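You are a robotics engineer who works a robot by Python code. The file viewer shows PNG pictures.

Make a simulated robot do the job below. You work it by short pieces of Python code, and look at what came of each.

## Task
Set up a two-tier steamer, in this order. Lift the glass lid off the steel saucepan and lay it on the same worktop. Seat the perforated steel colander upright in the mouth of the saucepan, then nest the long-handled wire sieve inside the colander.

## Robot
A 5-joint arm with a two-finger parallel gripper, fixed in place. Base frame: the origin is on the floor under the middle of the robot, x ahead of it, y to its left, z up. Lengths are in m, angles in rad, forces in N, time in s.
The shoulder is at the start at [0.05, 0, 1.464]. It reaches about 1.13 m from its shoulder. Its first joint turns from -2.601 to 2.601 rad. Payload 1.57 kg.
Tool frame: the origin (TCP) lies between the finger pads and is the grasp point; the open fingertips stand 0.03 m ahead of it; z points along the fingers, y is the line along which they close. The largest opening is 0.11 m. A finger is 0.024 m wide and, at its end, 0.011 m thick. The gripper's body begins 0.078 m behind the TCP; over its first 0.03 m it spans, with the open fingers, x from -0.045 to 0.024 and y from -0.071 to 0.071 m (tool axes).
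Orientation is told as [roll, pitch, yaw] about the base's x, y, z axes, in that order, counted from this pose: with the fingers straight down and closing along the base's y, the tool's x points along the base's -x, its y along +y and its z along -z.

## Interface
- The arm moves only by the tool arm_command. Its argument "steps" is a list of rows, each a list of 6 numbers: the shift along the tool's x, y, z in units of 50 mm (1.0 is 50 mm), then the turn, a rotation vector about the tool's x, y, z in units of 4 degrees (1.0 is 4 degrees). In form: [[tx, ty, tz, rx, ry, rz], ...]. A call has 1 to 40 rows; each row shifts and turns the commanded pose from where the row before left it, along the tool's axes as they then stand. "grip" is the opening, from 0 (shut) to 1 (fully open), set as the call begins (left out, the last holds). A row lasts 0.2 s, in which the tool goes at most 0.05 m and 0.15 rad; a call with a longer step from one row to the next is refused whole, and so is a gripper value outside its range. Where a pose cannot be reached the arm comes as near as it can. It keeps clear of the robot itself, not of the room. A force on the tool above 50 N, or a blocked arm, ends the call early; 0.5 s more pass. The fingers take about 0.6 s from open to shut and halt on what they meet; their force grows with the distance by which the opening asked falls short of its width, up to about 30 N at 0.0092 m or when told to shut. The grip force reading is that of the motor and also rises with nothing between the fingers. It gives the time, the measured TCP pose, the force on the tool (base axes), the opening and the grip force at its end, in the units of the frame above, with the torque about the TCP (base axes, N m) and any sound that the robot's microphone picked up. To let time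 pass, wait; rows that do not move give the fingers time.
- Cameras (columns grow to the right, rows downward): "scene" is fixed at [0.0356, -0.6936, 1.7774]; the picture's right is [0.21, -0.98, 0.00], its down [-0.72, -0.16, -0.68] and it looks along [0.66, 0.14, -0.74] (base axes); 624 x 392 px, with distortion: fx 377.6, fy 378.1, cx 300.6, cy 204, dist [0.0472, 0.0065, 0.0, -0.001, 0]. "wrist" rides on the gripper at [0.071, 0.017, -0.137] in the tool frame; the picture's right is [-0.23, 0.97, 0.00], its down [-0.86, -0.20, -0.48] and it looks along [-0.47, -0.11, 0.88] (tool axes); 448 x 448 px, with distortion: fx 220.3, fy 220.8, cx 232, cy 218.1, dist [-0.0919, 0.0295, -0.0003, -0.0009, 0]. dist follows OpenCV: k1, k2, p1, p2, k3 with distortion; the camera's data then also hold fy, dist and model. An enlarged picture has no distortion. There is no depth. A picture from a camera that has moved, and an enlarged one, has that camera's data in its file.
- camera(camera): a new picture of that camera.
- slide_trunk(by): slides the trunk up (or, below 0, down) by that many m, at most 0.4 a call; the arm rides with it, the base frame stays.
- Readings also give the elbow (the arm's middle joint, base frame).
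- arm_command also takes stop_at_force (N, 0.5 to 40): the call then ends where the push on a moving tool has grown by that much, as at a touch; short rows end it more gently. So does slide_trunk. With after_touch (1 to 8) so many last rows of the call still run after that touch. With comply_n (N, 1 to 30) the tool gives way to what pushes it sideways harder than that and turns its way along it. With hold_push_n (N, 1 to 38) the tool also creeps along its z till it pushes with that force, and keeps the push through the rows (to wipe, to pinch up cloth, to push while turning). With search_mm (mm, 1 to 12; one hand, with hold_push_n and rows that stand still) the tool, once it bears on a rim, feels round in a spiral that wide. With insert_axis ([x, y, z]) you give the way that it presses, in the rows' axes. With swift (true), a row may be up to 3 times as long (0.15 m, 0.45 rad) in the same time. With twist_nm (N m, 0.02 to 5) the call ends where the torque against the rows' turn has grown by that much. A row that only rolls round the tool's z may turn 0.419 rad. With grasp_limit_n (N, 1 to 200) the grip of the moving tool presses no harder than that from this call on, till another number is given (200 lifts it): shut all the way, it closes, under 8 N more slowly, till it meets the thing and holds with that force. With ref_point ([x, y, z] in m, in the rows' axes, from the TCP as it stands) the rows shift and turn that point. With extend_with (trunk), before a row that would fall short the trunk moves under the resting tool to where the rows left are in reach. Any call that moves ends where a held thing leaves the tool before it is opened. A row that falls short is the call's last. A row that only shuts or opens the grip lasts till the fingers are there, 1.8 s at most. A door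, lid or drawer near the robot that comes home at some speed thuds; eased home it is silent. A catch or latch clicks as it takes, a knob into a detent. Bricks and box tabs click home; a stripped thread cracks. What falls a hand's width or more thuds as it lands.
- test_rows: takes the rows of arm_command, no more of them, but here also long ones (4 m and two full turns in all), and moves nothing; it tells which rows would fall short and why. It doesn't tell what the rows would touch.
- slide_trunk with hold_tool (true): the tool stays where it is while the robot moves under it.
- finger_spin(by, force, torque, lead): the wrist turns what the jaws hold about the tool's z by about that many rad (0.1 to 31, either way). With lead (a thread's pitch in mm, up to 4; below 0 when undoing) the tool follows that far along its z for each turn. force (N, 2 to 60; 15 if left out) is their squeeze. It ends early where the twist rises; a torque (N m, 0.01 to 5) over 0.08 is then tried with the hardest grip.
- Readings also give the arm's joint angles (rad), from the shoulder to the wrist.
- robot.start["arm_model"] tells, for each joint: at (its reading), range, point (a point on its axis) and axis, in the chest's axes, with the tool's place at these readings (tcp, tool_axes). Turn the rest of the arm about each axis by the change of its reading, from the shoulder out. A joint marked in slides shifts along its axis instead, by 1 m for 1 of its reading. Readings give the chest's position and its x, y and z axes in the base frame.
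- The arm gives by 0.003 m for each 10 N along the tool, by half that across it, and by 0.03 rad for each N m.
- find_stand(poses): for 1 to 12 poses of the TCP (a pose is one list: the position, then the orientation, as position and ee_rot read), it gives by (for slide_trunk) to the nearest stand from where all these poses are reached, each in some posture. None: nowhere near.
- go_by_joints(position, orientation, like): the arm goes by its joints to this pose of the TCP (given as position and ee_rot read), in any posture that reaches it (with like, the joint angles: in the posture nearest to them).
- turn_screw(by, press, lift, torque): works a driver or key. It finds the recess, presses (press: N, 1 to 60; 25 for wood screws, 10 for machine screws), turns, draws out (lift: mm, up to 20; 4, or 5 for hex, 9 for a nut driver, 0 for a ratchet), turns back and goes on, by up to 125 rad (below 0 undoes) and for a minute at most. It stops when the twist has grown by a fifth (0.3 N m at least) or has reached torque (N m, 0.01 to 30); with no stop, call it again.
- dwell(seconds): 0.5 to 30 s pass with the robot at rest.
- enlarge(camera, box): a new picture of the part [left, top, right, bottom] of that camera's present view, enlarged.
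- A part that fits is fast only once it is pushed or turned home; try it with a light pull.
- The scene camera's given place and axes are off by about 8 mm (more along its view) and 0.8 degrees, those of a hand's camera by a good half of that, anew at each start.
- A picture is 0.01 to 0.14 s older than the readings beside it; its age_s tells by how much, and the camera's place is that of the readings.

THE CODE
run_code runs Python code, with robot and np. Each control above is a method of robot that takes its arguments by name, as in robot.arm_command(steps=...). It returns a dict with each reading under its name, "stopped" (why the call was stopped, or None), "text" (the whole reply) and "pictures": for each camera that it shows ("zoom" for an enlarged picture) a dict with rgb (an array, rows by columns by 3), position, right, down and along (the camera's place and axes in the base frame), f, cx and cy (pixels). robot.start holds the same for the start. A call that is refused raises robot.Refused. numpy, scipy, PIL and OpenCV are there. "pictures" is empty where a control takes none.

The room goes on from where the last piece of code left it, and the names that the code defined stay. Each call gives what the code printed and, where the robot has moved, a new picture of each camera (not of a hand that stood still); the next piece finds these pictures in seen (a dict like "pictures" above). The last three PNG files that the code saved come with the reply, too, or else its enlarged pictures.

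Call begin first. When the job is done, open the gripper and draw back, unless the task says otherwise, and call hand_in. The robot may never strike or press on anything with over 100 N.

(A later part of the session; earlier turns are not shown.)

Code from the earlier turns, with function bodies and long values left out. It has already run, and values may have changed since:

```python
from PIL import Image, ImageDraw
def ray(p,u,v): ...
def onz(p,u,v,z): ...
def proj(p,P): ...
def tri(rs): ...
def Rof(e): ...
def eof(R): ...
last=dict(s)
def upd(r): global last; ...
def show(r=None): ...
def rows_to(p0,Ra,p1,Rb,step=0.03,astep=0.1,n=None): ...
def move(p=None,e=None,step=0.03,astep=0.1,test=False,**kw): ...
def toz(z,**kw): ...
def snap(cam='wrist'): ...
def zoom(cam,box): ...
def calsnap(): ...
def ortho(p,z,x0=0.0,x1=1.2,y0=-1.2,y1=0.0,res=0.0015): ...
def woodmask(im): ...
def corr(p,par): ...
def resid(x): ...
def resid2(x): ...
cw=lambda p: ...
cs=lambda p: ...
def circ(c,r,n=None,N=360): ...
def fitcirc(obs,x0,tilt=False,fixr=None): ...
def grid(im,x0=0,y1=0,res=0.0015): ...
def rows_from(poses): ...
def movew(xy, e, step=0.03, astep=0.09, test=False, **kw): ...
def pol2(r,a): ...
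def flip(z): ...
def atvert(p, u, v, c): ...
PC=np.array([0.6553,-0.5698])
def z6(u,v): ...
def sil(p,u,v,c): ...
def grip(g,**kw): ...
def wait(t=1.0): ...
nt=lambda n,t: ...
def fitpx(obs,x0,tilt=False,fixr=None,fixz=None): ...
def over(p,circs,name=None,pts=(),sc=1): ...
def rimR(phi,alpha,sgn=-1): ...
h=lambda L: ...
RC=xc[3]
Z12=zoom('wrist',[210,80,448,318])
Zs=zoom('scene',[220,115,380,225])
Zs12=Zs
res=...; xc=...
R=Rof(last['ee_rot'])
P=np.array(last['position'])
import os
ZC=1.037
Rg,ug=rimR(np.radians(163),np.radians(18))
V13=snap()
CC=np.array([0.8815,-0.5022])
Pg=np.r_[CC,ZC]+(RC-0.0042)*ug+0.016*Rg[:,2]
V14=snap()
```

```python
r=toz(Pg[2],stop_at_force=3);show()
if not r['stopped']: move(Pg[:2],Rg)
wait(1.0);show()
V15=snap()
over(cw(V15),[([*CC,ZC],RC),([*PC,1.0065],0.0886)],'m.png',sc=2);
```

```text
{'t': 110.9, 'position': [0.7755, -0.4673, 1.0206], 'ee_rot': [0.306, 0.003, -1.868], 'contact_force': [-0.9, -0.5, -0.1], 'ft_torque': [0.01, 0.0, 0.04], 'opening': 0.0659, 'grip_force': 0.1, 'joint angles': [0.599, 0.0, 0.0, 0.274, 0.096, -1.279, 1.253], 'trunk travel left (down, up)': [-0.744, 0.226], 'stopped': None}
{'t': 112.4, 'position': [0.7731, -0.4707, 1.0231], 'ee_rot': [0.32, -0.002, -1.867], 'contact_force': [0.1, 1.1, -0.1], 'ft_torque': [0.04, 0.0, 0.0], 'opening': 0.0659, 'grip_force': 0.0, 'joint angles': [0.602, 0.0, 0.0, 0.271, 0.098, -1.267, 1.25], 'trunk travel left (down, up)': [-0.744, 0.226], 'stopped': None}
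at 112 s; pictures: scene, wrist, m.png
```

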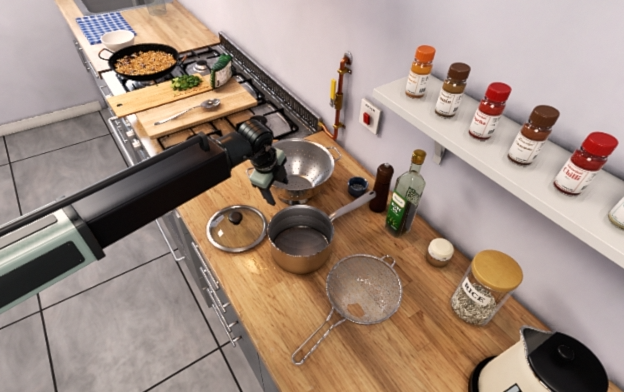

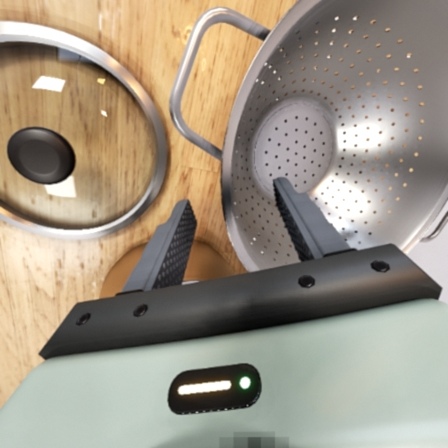

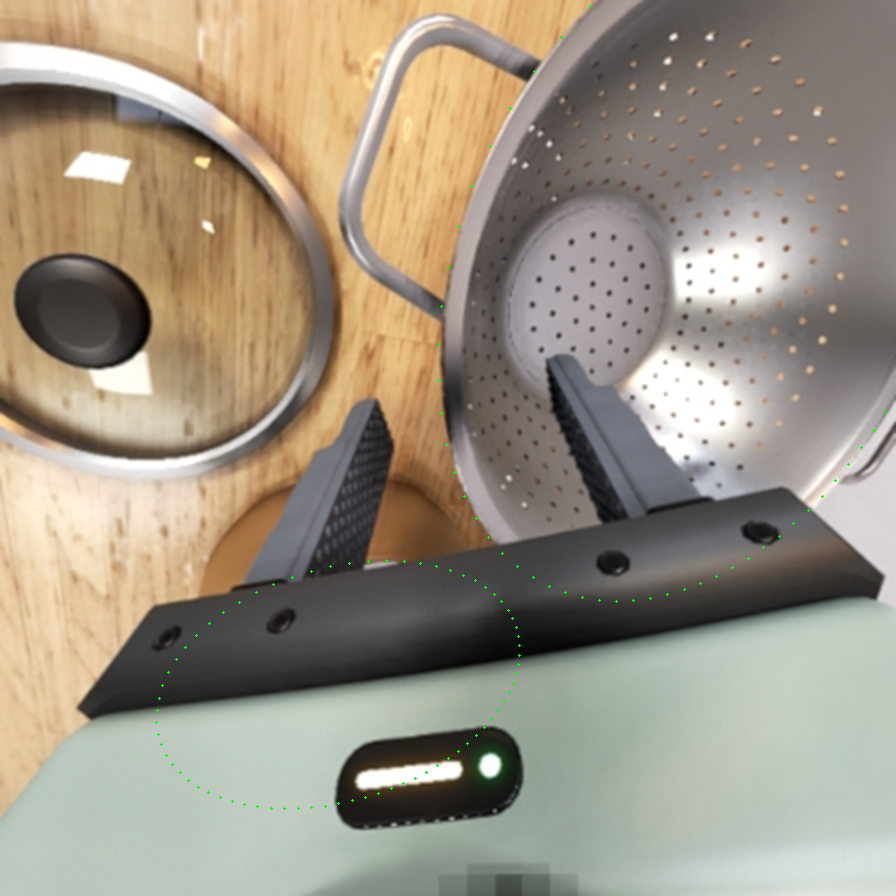

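```python
grip(0.25);show()
grip(0.0,grasp_limit_n=7);wait(0.8);show()
grip(0.0,grasp_limit_n=200);wait(1.0);show()
V16=snap()
over(cw(V16),[([*CC,ZC],RC)],'m.png',sc=2);
```

```text
{'t': 113.2, 'position': [0.7731, -0.4707, 1.0231], 'ee_rot': [0.32, -0.002, -1.867], 'contact_force': [0.1, 0.7, 0.1], 'ft_torque': [-0.02, -0.02, -0.01], 'opening': 0.0272, 'grip_force': 0.1, 'joint angles': [0.602, 0.0, 0.0, 0.271, 0.098, -1.267, 1.25], 'trunk travel left (down, up)': [-0.744, 0.226], 'stopped': None}
{'t': 115.8, 'position': [0.7726, -0.4709, 1.0232], 'ee_rot': [0.321, 0.0, -1.866], 'contact_force': [1.3, 0.6, 1.6], 'ft_torque': [0.0, -0.05, 0.04], 'opening': 0.009, 'grip_force': 20.4, 'joint angles': [0.604, 0.0, 0.0, 0.271, 0.099, -1.265, 1.248], 'trunk travel left (down, up)': [-0.744, 0.226], 'stopped': None}
{'t': 117.1, 'position': [0.7725, -0.4709, 1.0232], 'ee_rot': [0.321, 0.0, -1.866], 'contact_force': [0.9, -0.6, 2.3], 'ft_torque': [0.05, -0.07, 0.02], 'opening': 0.009, 'grip_force': 19.9, 'joint angles': [0.604, 0.0, 0.0, 0.271, 0.099, -1.265, 1.248], 'trunk travel left (down, up)': [-0.744, 0.226], 'stopped': None}
at 117 s; pictures: scene, wrist, m.png
```

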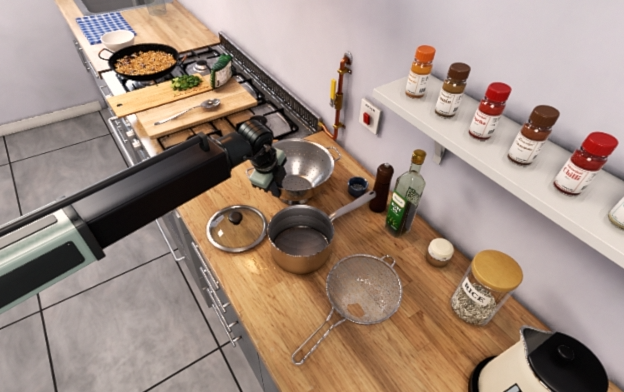

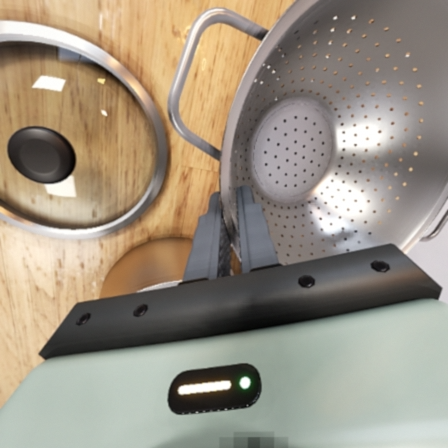

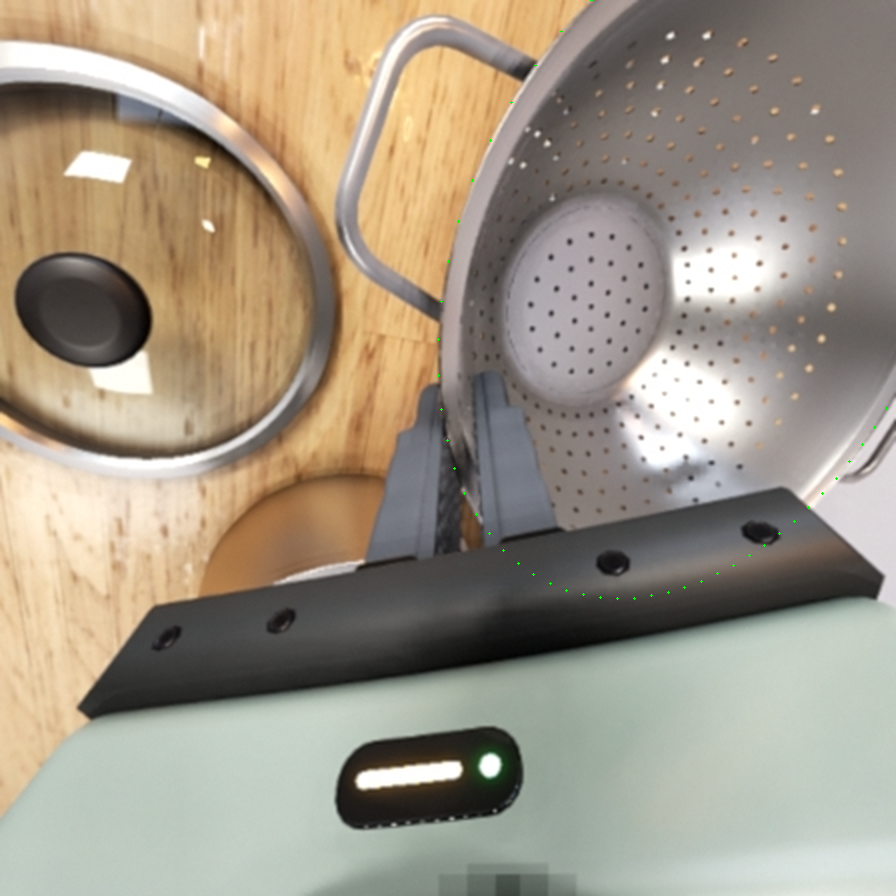

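```python
r=grip(0.0,grasp_limit_n=200);print(r['text'])
P16=np.array(last['position']);R16=Rof(last['ee_rot'])
toz(1.043,stop_at_force=15);wait(1);show()
V17=snap();S17=zoom('scene',[220,115,380,225])
over(cw(V17),[([*CC,ZC+last['position'][2]-P16[2]],RC)],'m.png',sc=2);
```

```text
t: 117.4
position: [0.7725, -0.4709, 1.0232]
ee_rot: [0.321, 0.0, -1.866]
contact_force: [1.1, -0.2, 2.4]
mean force: [1.34, -0.17, 2.16]
ft_torque: [0.0, -0.03, -0.01]
opening: 0.009
grip_force: 19.9
joint angles: [0.604, 0.0, 0.0, 0.271, 0.099, -1.265, 1.248]
elbow: [0.6175, -0.3921, 1.2504]
joints allow a turn about the tool's z of: [1.745, -4.189]
trunk travel left (down, up): [-0.744, 0.226]
chest position: [-0.0009, -0.0002, 1.2477]
chest axes: [[1.0, 0.0, 0.0], [0.0, 1.0, -0.0001], [0.0, 0.0001, 1.0]]
{'t': 120.2, 'position': [0.7733, -0.4701, 1.0417], 'ee_rot': [0.313, -0.003, -1.868], 'contact_force': [-0.4, 0.2, -3.4], 'ft_torque': [0.1, 0.32, -0.02], 'opening': 0.0091, 'grip_force': 20.0, 'joint angles': [0.602, 0.0, 0.0, 0.272, 0.096, -1.271, 1.25], 'trunk travel left (down, up)': [-0.764, 0.206], 'stopped': None}
at 120 s; pictures: scene, wrist, m.png
```

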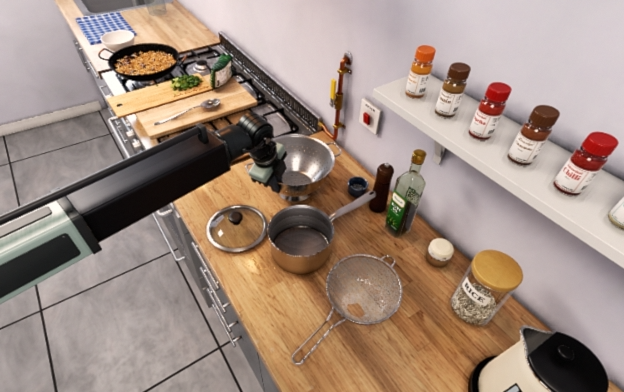

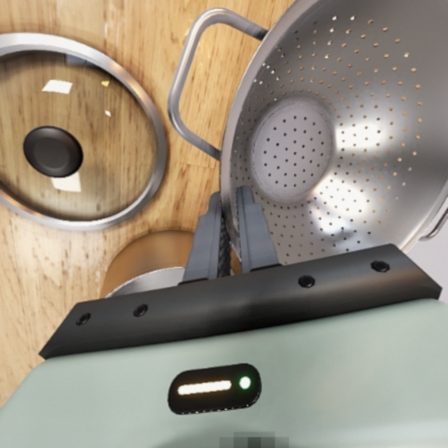

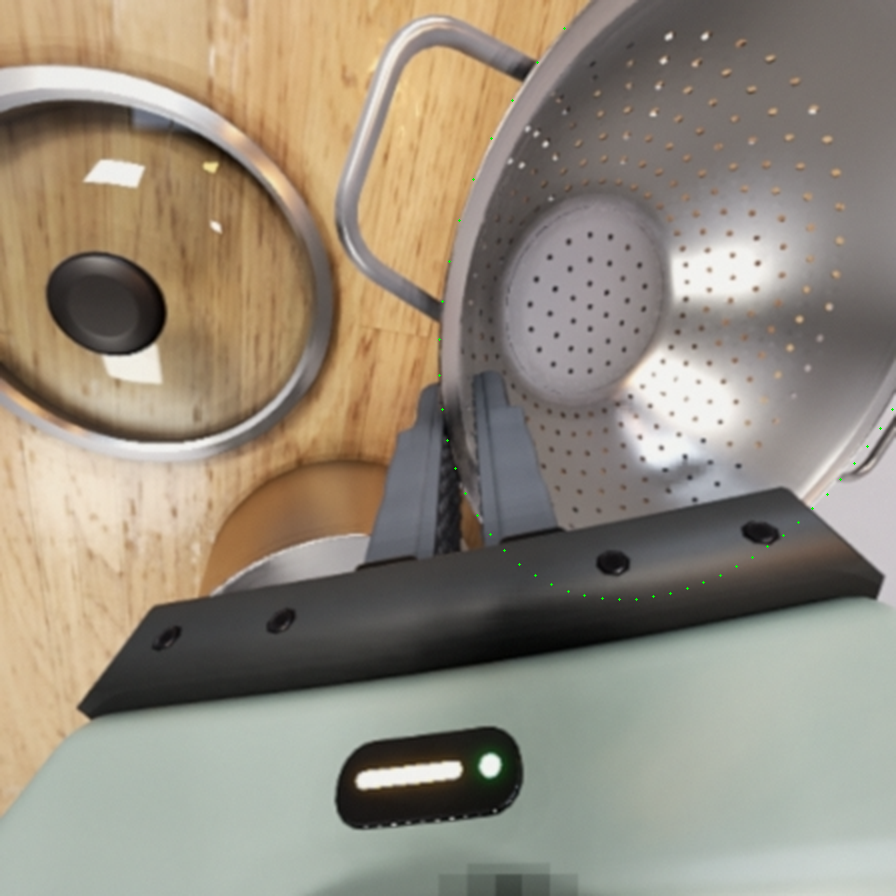

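```python
toz(1.09);toz(1.15);wait(0.5);show()
cin=R16.T@(np.r_[CC,ZC]-P16)   # colander rim centre in the tool frame
Rc=R16.copy()
tgt=PC-(Rc@cin)[:2];print(tgt)
move(tgt,Rc,test=True)
move(tgt,Rc,step=0.012);wait(1);show()
V18=snap();S18=zoom('scene',[220,130,390,290])
P=np.array(last['position']);R=Rof(last['ee_rot']);c18=P+R@cin;print(c18)
a=over(cs(S18),[(c18,RC),([*PC,1.0065],0.0886)],'m.png',sc=2);
a=over(cw(V18),[(c18,RC),([*PC,1.0065],0.0886)],'m2.png',sc=2);
```

```text
{'t': 123.1, 'position': [0.7743, -0.4708, 1.1521], 'ee_rot': [0.315, -0.002, -1.868], 'contact_force': [-0.2, -0.7, -3.0], 'ft_torque': [0.09, 0.39, 0.0], 'opening': 0.0091, 'grip_force': 20.6, 'joint angles': [0.602, 0.0, 0.0, 0.272, 0.096, -1.271, 1.25], 'trunk travel left (down, up)': [-0.873, 0.097], 'stopped': None}
[ 0.5463 -0.5385]
every row is in reach
{'t': 128.5, 'position': [0.5451, -0.5373, 1.1527], 'ee_rot': [0.32, 0.001, -1.866], 'contact_force': [0.0, -0.1, -3.2], 'ft_torque': [0.13, 0.37, -0.01], 'opening': 0.0091, 'grip_force': 20.4, 'joint angles': [0.883, 0.0, 0.0, 0.147, 0.183, -1.306, 0.958], 'trunk travel left (down, up)': [-0.873, 0.097], 'stopped': None}
[ 0.6541 -0.5686  1.1664]
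at 128 s; pictures: scene, wrist, m.png, m2.png
```

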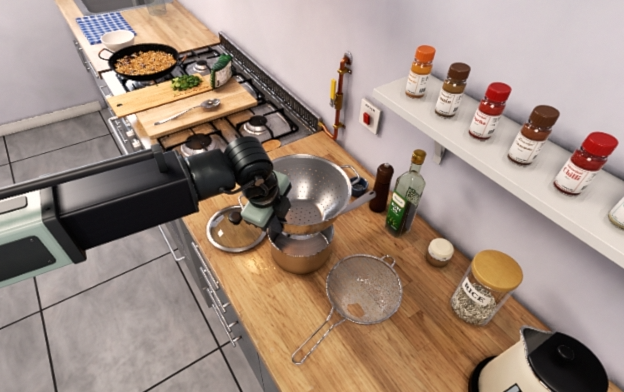

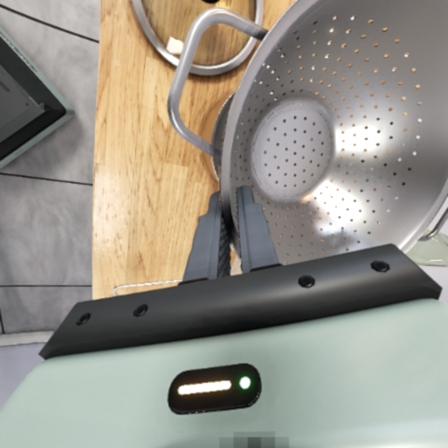

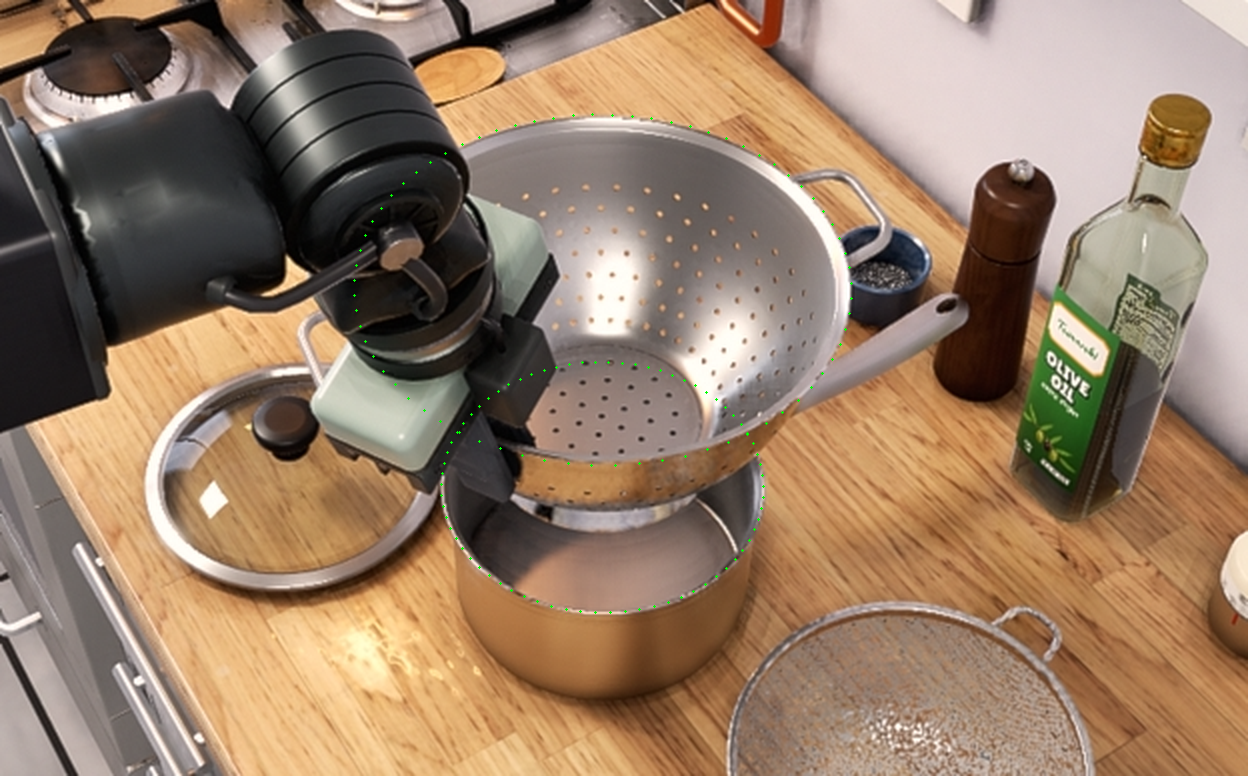

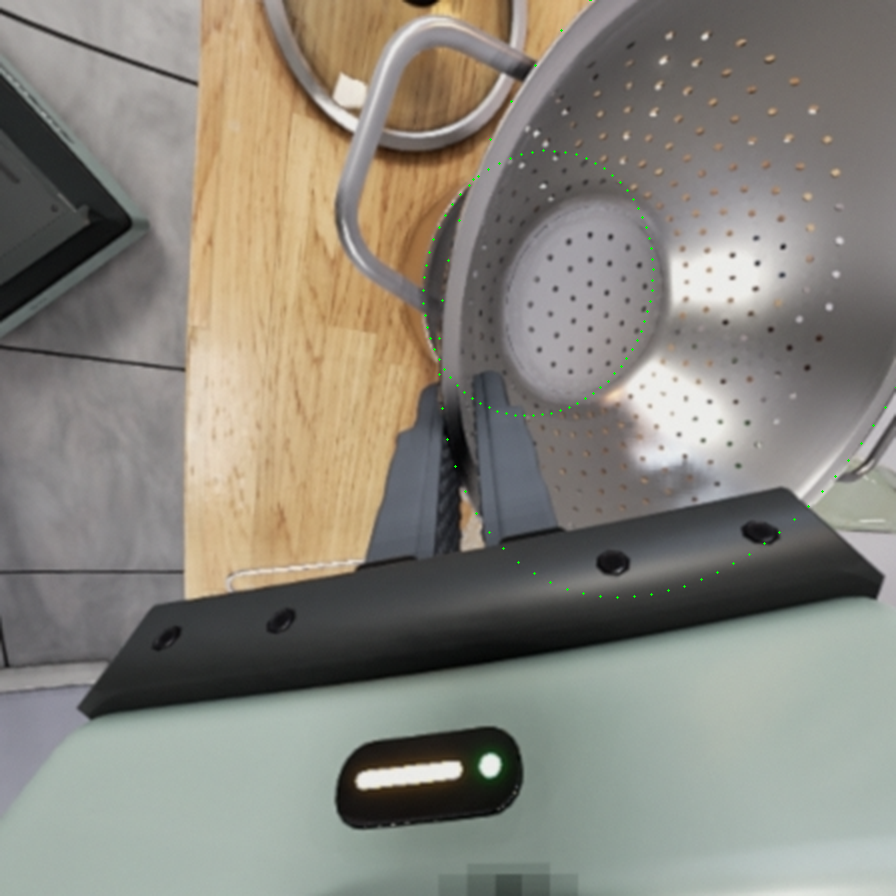

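```python
r=toz(1.10,stop_at_force=3);show()
if not r['stopped']:
    P=np.array(last['position']);R=Rof(last['ee_rot']);print(P+R@cin)
    r=toz(1.06,stop_at_force=2.5);show()
wait(1);show()
P=np.array(last['position']);R=Rof(last['ee_rot']);c19=P+R@cin;print(c19)
S19=zoom('scene',[220,130,390,290])
a=over(cs(S19),[(c19,RC),([*PC,1.0065],0.0886)],'m.png',sc=2);
```

```text
{'t': 132.3, 'position': [0.5459, -0.5376, 1.1007], 'ee_rot': [0.324, 0.001, -1.865], 'contact_force': [-0.1, 0.7, -3.6], 'ft_torque': [0.13, 0.36, -0.02], 'opening': 0.0091, 'grip_force': 20.2, 'joint angles': [0.883, 0.0, 0.0, 0.147, 0.183, -1.304, 0.958], 'trunk travel left (down, up)': [-0.821, 0.149], 'stopped': None}
[ 0.6549 -0.5688  1.1148]
{'t': 134.9, 'position': [0.5446, -0.5379, 1.0708], 'ee_rot': [0.324, 0.001, -1.867], 'contact_force': [0.8, 0.4, -3.5], 'ft_torque': [0.11, 0.38, 0.02], 'opening': 0.0091, 'grip_force': 20.4, 'joint angles': [0.885, 0.0, 0.0, 0.147, 0.185, -1.304, 0.958], 'trunk travel left (down, up)': [-0.792, 0.178], 'stopped': 'the force on the tool changed by as much as was asked; the commanded pose is now the measured one'}
{'t': 135.9, 'position': [0.5446, -0.538, 1.0707], 'ee_rot': [0.321, 0.002, -1.867], 'contact_force': [-0.4, -0.5, -4.5], 'ft_torque': [0.11, 0.39, 0.0], 'opening': 0.0091, 'grip_force': 19.7, 'joint angles': [0.885, 0.0, 0.0, 0.148, 0.183, -1.306, 0.958], 'trunk travel left (down, up)': [-0.792, 0.178], 'stopped': None}
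[ 0.6536 -0.5694  1.0845]
at 136 s; pictures: scene, wrist, m.png
```

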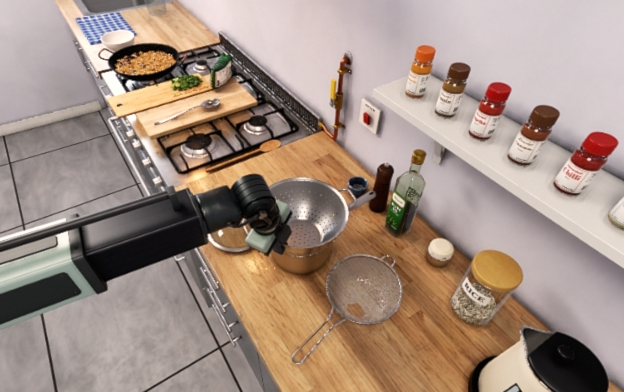

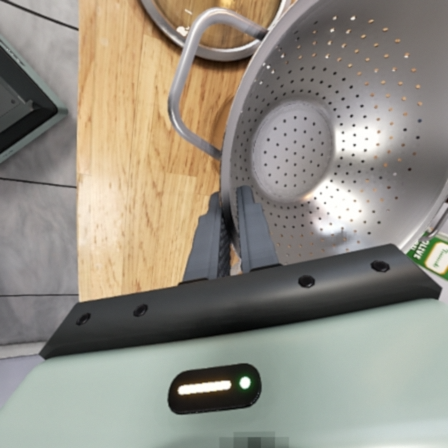

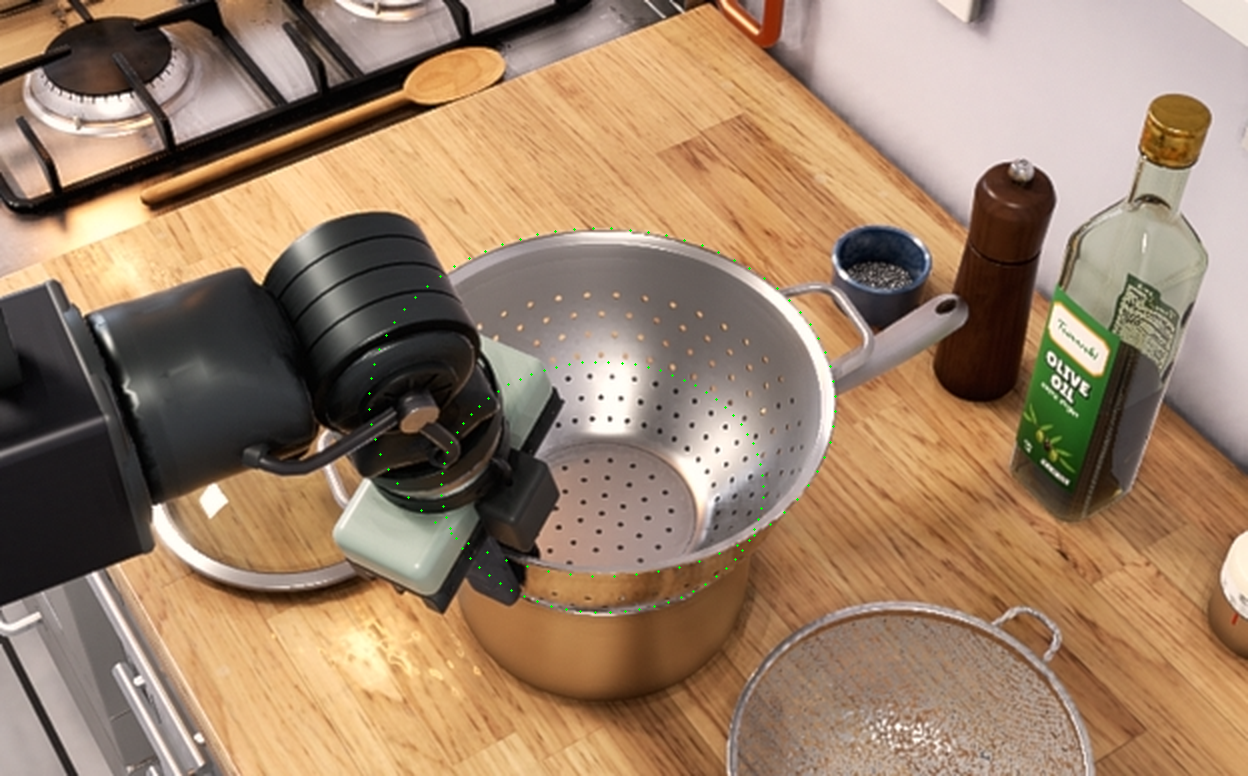

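```python
for i in range(8):
    upd(robot.slide_trunk(by=-0.001));wait(0.8);print(last['position'],last['ee_rot'],last['contact_force'],last['ft_torque'])
    if last['contact_force'][2]>-0.8: break
S19=zoom('scene',[220,130,390,290])
```

```text
[0.5465, -0.5391, 1.0704] [0.325, 0.002, -1.865] [1.3, 0.7, -3.4] [0.11, 0.31, 0.01]
[0.5465, -0.5391, 1.0704] [0.325, 0.002, -1.865] [1.1, -0.1, -3.1] [0.12, 0.27, 0.01]
[0.546, -0.5375, 1.0677] [0.331, 0.001, -1.866] [2.1, -1.5, -1.6] [-0.02, 0.15, -0.01]
[0.5459, -0.5376, 1.0673] [0.334, 0.002, -1.866] [3.3, -0.4, 1.3] [0.06, 0.07, -0.02]
at 141 s; pictures: scene, wrist, 186_zoom.png
```

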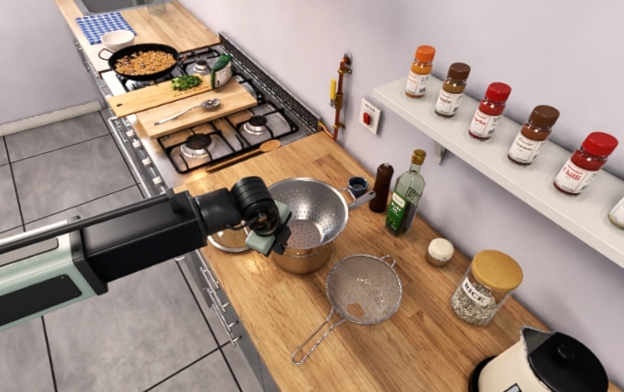

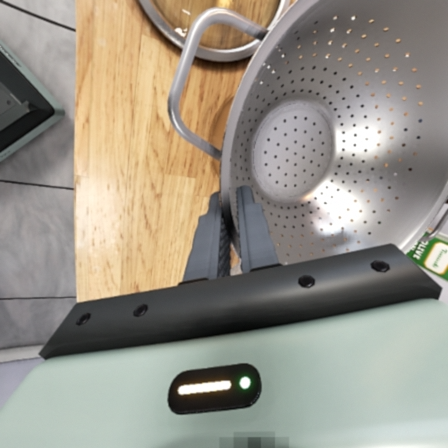

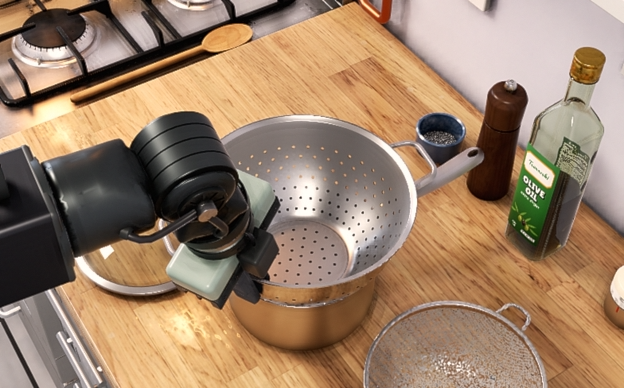

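```python
grip(0.14);wait(0.6);show();grip(0.6);wait(0.6);show()
r=toz(1.125,stop_at_force=3);show()
toz(1.235)
movew((0.62,-0.54),[0,0,-0.75],grip=1.0);wait(0.5);show()
V20=snap();Z20=zoom('wrist',[130,70,350,290])
over(cw(Z20),[([*PC,1.082],RC)],'m.png',sc=2);
```

```text
{'t': 143.0, 'position': [0.5458, -0.5376, 1.0675], 'ee_rot': [0.336, 0.0, -1.868], 'contact_force': [-0.4, 0.9, 0.0], 'ft_torque': [0.0, 0.02, -0.01], 'opening': 0.0149, 'grip_force': 0.1, 'joint angles': [0.885, 0.0, 0.0, 0.145, 0.19, -1.295, 0.955], 'trunk travel left (down, up)': [-0.788, 0.182], 'stopped': None}
{'t': 144.8, 'position': [0.5458, -0.5376, 1.0675], 'ee_rot': [0.334, 0.0, -1.866], 'contact_force': [-0.3, -0.2, -0.3], 'ft_torque': [0.0, 0.02, 0.02], 'opening': 0.0654, 'grip_force': 0.1, 'joint angles': [0.885, 0.0, 0.0, 0.145, 0.19, -1.295, 0.955], 'trunk travel left (down, up)': [-0.788, 0.182], 'stopped': None}
{'t': 148.9, 'position': [0.5456, -0.5381, 1.1255], 'ee_rot': [0.334, 0.0, -1.866], 'contact_force': [-0.5, 0.2, 0.2], 'ft_torque': [0.01, -0.01, 0.0], 'opening': 0.0654, 'grip_force': 0.0, 'joint angles': [0.887, 0.0, 0.0, 0.145, 0.19, -1.295, 0.955], 'trunk travel left (down, up)': [-0.846, 0.124], 'stopped': None}
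{'t': 153.9, 'position': [0.6205, -0.5397, 1.2219], 'ee_rot': [0.003, 0.004, -0.754], 'contact_force': [-0.1, -0.3, 0.1], 'ft_torque': [0.01, -0.02, 0.03], 'opening': 0.1099, 'grip_force': 0.0, 'joint angles': [0.761, 0.0, 0.0, 0.267, 0.003, -1.576, -0.007], 'trunk travel left (down, up)': [-0.955, 0.015], 'stopped': None}
at 154 s; pictures: scene, wrist, m.png
```

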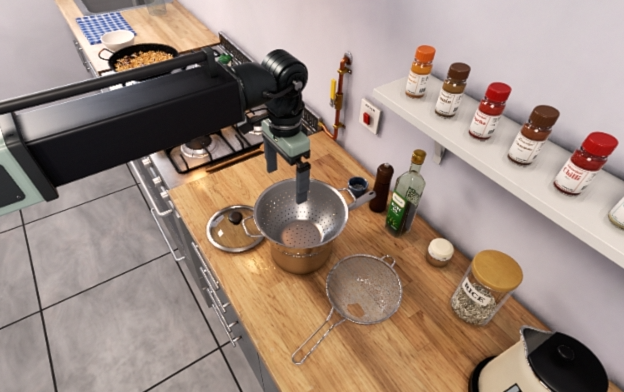

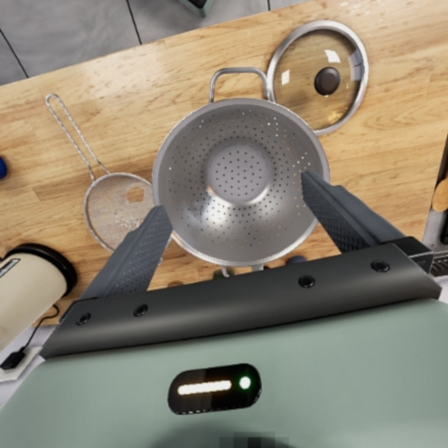

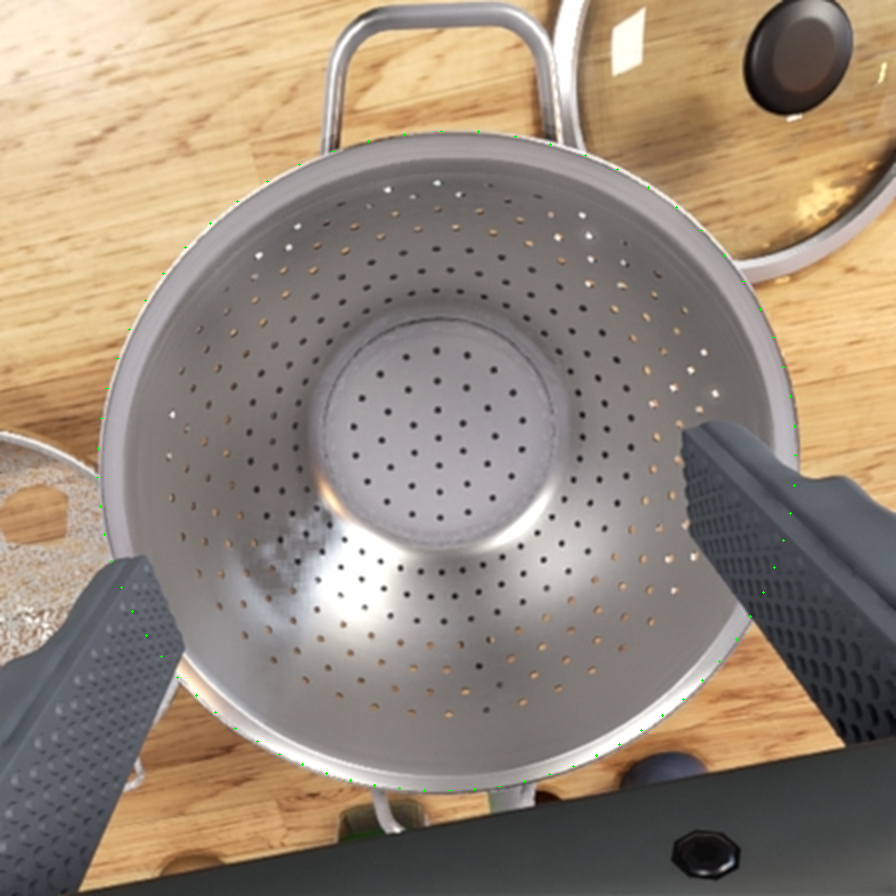

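```python
S20=zoom('scene',[280,240,420,380])
movew((0.46,-0.72),[0,0,-0.565]);toz(1.14);wait(0.5);show()
V21=snap();Z21=zoom('wrist',[120,40,340,260])
movew((0.42,-0.74),[0,0,-2.0]);wait(0.5);show()
V22=snap()
Image.fromarray(V21['rgb']).resize((896,896),Image.LANCZOS).save('m.png')
Image.fromarray(V22['rgb']).resize((896,896),Image.LANCZOS).save('m2.png')
Image.fromarray(S20['rgb']).resize((1248,784),Image.LANCZOS).save('m3.png')
```

```text
{'t': 157.8, 'position': [0.4884, -0.6994, 1.1417], 'ee_rot': [-0.004, 0.001, -0.591], 'contact_force': [0.1, 0.1, 0.6], 'ft_torque': [0.0, -0.02, -0.06], 'opening': 0.1099, 'grip_force': 0.0, 'joint angles': [1.011, 0.0, 0.0, 0.304, -0.003, -1.569, -0.419], 'trunk travel left (down, up)': [-0.874, 0.096], 'stopped': None}
{'t': 161.9, 'position': [0.4192, -0.7399, 1.1421], 'ee_rot': [-0.001, 0.002, -1.997], 'contact_force': [-0.6, 0.4, -0.9], 'ft_torque': [0.01, 0.03, 0.0], 'opening': 0.1099, 'grip_force': 0.1, 'joint angles': [1.108, 0.0, 0.0, 0.307, 0.003, -1.574, 0.89], 'trunk travel left (down, up)': [-0.874, 0.096], 'stopped': None}
at 162 s; pictures: scene, wrist, m.png, m2.png, m3.png
```

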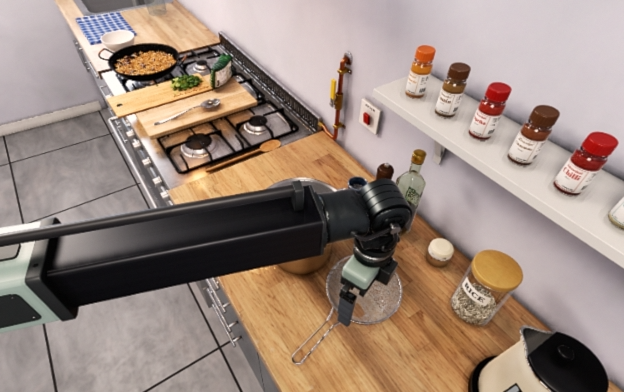

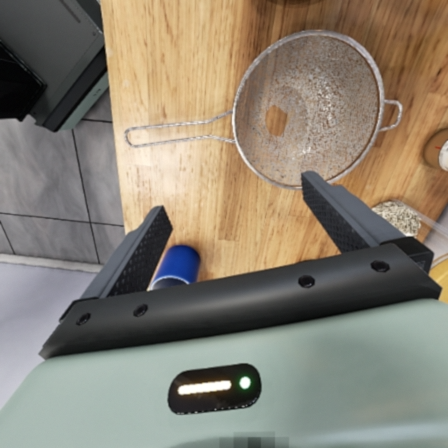

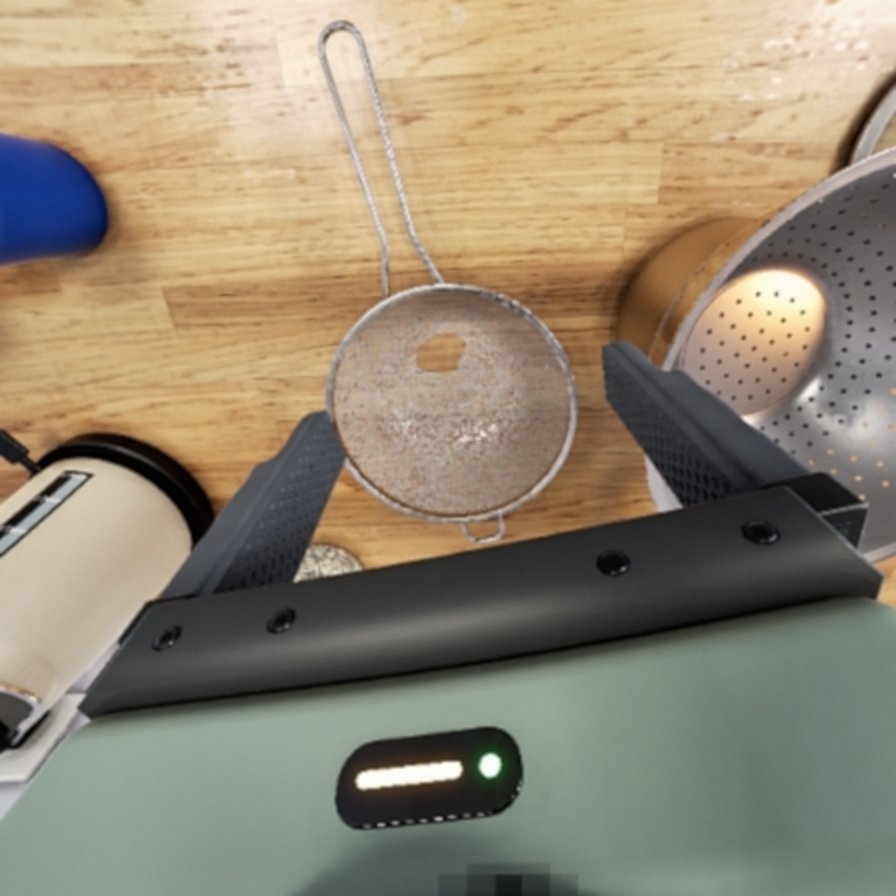

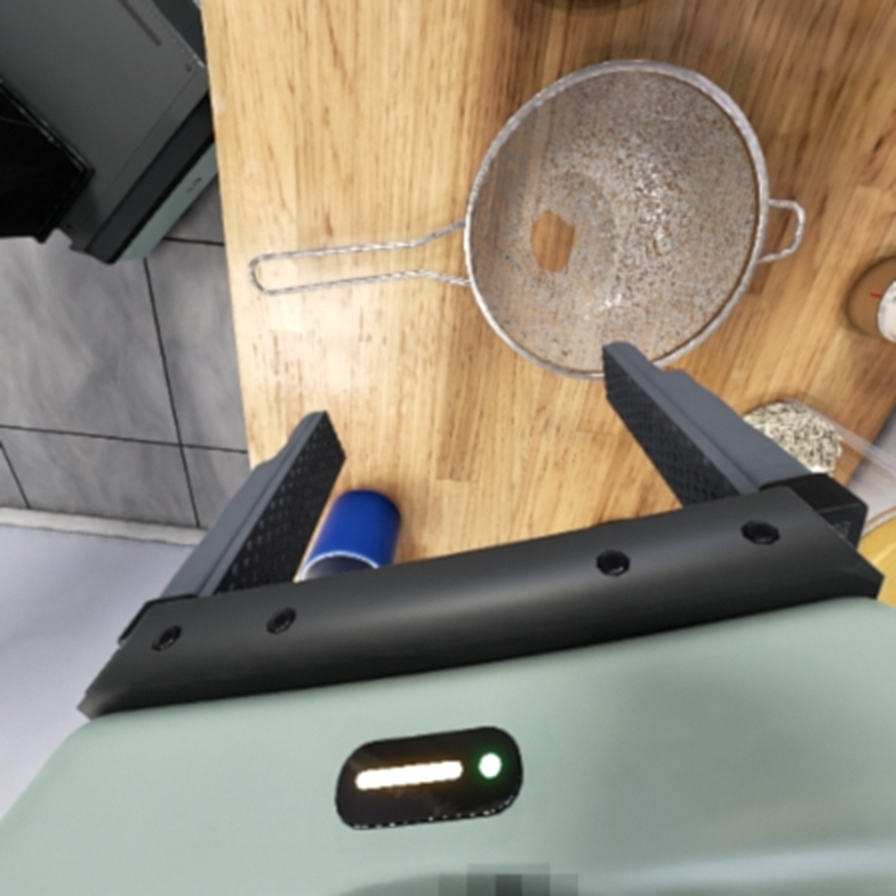

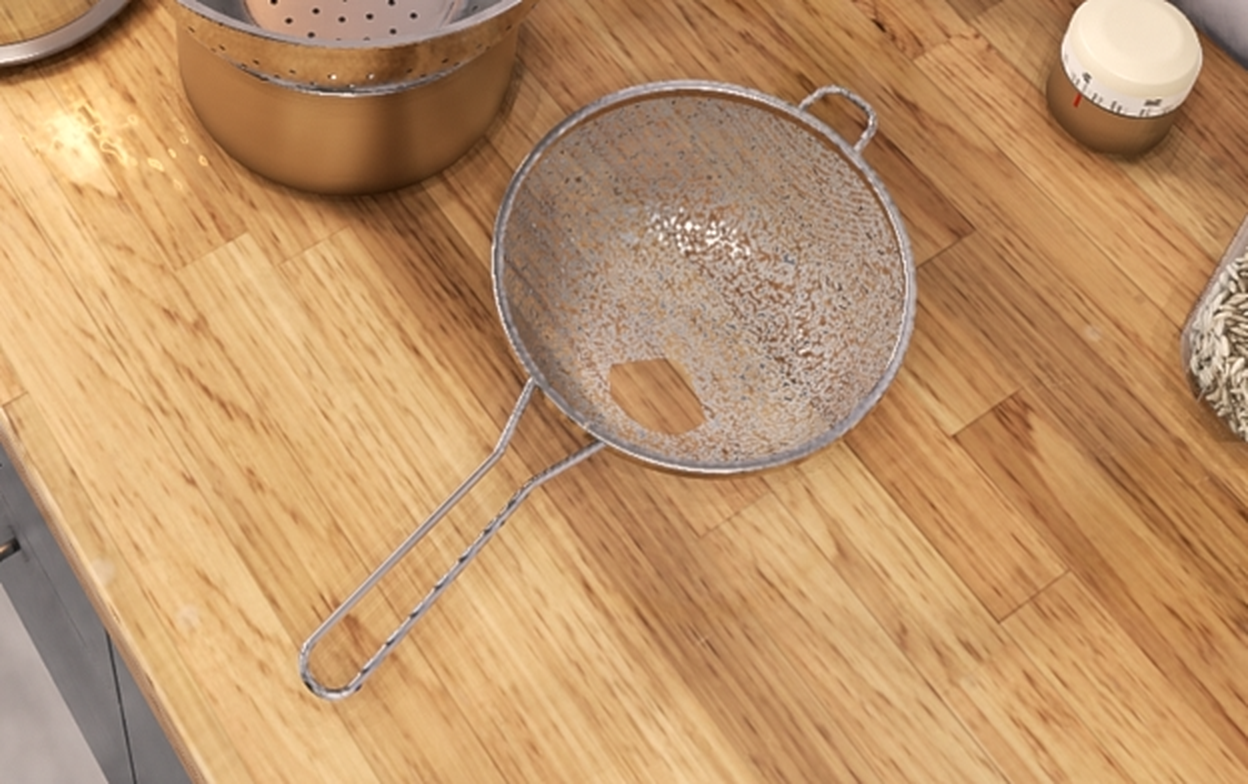

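```python
def T(*obs):
    X,e=tri([ray(p,*h([uv])[0]) for p,uv in obs]);return X,np.round(np.array(e)*1000,1)
A,B,C_=cw(V21),cw(V22),cs(S20)
F={}
for n,o in dict(tip=((A,(337,24)),(B,(253,273)),(C_,(316,690))),
  kinkL=((A,(386,247)),(B,(422,274)),(C_,(530,484))),kinkR=((A,(412,234)),(B,(420,241)),(C_,(499,452))),
  rootL=((A,(386,296)),(B,(468,283)),(C_,(603,444))),rootR=((A,(441,283)),(B,(465,224)),(C_,(531,381))),
  hook=((A,(486,540)),(B,(801,226)),(C_,(857,98)))).items():
    F[n],e=T(*o);print(n,F[n],e)
xs,res=fitpx([(A,h([(326,400),(450,284),(578,405),(460,523),(362,316),(540,318),(545,487),(370,492)])),(B,h([(464,235),(635,59),(770,200),(585,378),(510,120),(730,97),(720,325),(495,330)])),(C_,h([(492,265),(690,80),(917,285),(720,473)]))],[0.525,-0.754,0.993,0.0886,-0.1,0.04],tilt=True);print(xs,res)
ns=np.array([xs[4],xs[5],1]);ns/=np.linalg.norm(ns)
hd=(F['tip']-xs[:3]);hd-=ns*(hd@ns);hd/=np.linalg.norm(hd);sd=np.cross(ns,hd)
for n in F: d=F[n]-xs[:3];print(n,np.array([d@hd,d@sd,d@ns]))
print(hd,np.degrees(np.arccos(ns[2])),np.arctan2(hd[1],hd[0]))
```

```text
tip [ 0.3242 -0.6268  0.9623] [2.4 2.1 3.7]
kinkL [ 0.4186 -0.6984  0.9748] [0.5 0.9 0.5]
kinkR [ 0.4288 -0.6823  0.9747] [2.9 1.9 1.2]
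rootL [ 0.4389 -0.7225  0.9798] [1.4 0.6 2. ]
rootR [ 0.4597 -0.6913  0.9817] [1.2 1.3 0.3]
hook [ 0.6188 -0.8134  1.0028] [0.8 0.8 0.1]
[ 0.525  -0.7542  0.991   0.091  -0.1152  0.0616] [ 0.1  0.2  1.  -0.6  1.1  1.8  0.6 -0.8 -0.1 -0.8  0.6 -0.3 -1.  -0.1
  0.6  0.3 -1.3 -0.2 -0.4 -0.5]
tip [ 0.2395 -0.      0.0022]
kinkL [ 0.1208  0.0099 -0.0005]
kinkR [ 0.1209 -0.0091 -0.0009]
rootL [0.0903 0.0194 0.0006]
rootR [ 0.0893 -0.0181  0.0021]
hook [-0.1115 -0.0003 -0.0026]
[-0.8373  0.5313 -0.1292] 7.44404306948988 2.576163143320926
at 162 s; pictures: none, as the robot has not moved
```

```python
SC=xs[:3].copy()
Rs=np.stack([hd,np.cross(-ns,hd),-ns],1);print(np.linalg.det(Rs),eof(Rs))
GD=0.162
Ps=SC+GD*hd+0.008*ns;print(Ps)
r=movew(Ps[:2],Rs,step=0.015,grip=0.55);print(r['stopped']);wait(0.5)
move(Ps[:2],Rs)
toz(1.04,stop_at_force=3);move(Ps[:2],Rs);wait(1.5);show()
V23=snap()
hp=[SC+a*hd+b*sd for a in np.arange(0.121,0.235,0.012) for b in (-0.0095-(a-0.121)*0.022,0.0095+(a-0.121)*0.022)]
over(cw(V23),[(SC,0.091,ns)],'m.png',pts=hp,sc=2);
```

```text
1.0000000000000002 [ 0.0097 -0.1296 -0.5654]
[ 0.3884 -0.6676  0.978 ]
None
{'t': 175.4, 'position': [0.3886, -0.6686, 1.0386], 'ee_rot': [0.009, -0.131, -0.562], 'contact_force': [0.4, -0.6, 0.9], 'ft_torque': [-0.01, 0.0, 0.0], 'opening': 0.0607, 'grip_force': 0.1, 'joint angles': [1.126, 0.0, 0.0, 0.204, 0.079, -1.464, -0.569], 'trunk travel left (down, up)': [-0.77, 0.2], 'stopped': None}
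at 175 s; pictures: scene, wrist, m.png
```

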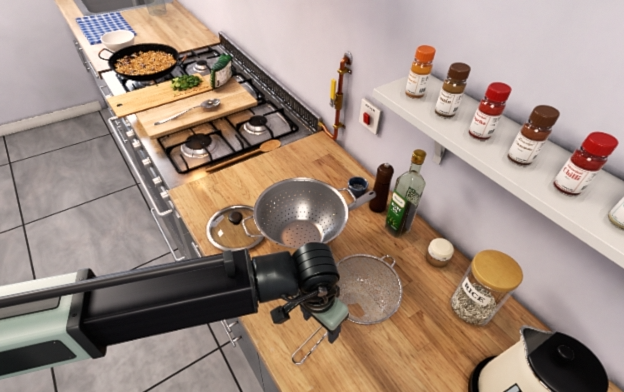

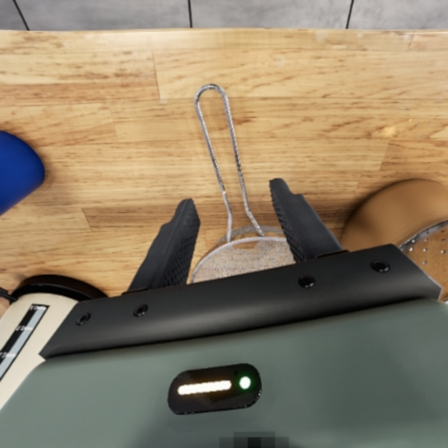

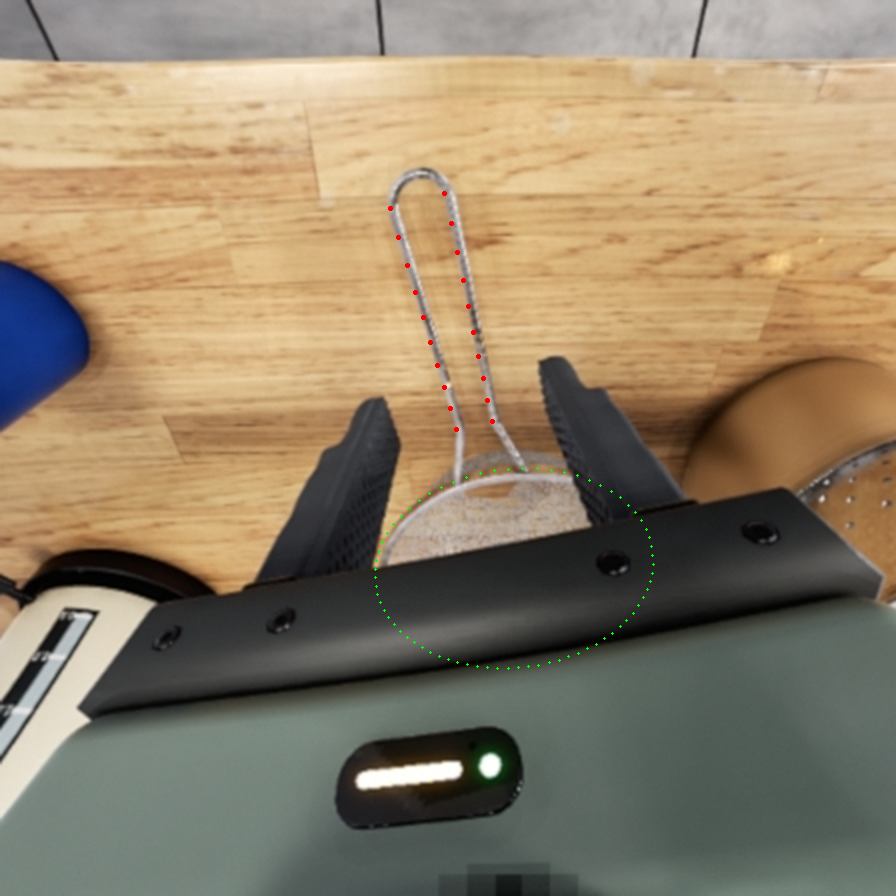

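```python
Ps=Ps+0.001*Rs[:,1]
r=toz(Ps[2]+0.001,stop_at_force=3);show()
if not r['stopped']: move(Ps[:2],Rs)
wait(1);show()
V24=snap()
over(cw(V24),[(SC,0.091,ns)],'m.png',pts=hp,sc=2);
```

```text
{'t': 179.6, 'position': [0.3895, -0.6685, 0.9784], 'ee_rot': [0.009, -0.131, -0.562], 'contact_force': [0.3, 0.7, -0.1], 'ft_torque': [0.01, 0.0, 0.02], 'opening': 0.0607, 'grip_force': 0.1, 'joint angles': [1.126, 0.0, 0.0, 0.204, 0.079, -1.464, -0.569], 'trunk travel left (down, up)': [-0.71, 0.26], 'stopped': None}
{'t': 181.1, 'position': [0.3887, -0.6662, 0.9773], 'ee_rot': [0.009, -0.131, -0.562], 'contact_force': [0.0, 0.4, -0.7], 'ft_torque': [-0.03, 0.0, 0.03], 'opening': 0.0607, 'grip_force': 0.1, 'joint angles': [1.124, 0.0, 0.0, 0.202, 0.079, -1.464, -0.569], 'trunk travel left (down, up)': [-0.71, 0.26], 'stopped': None}
at 181 s; pictures: scene, wrist, m.png
```

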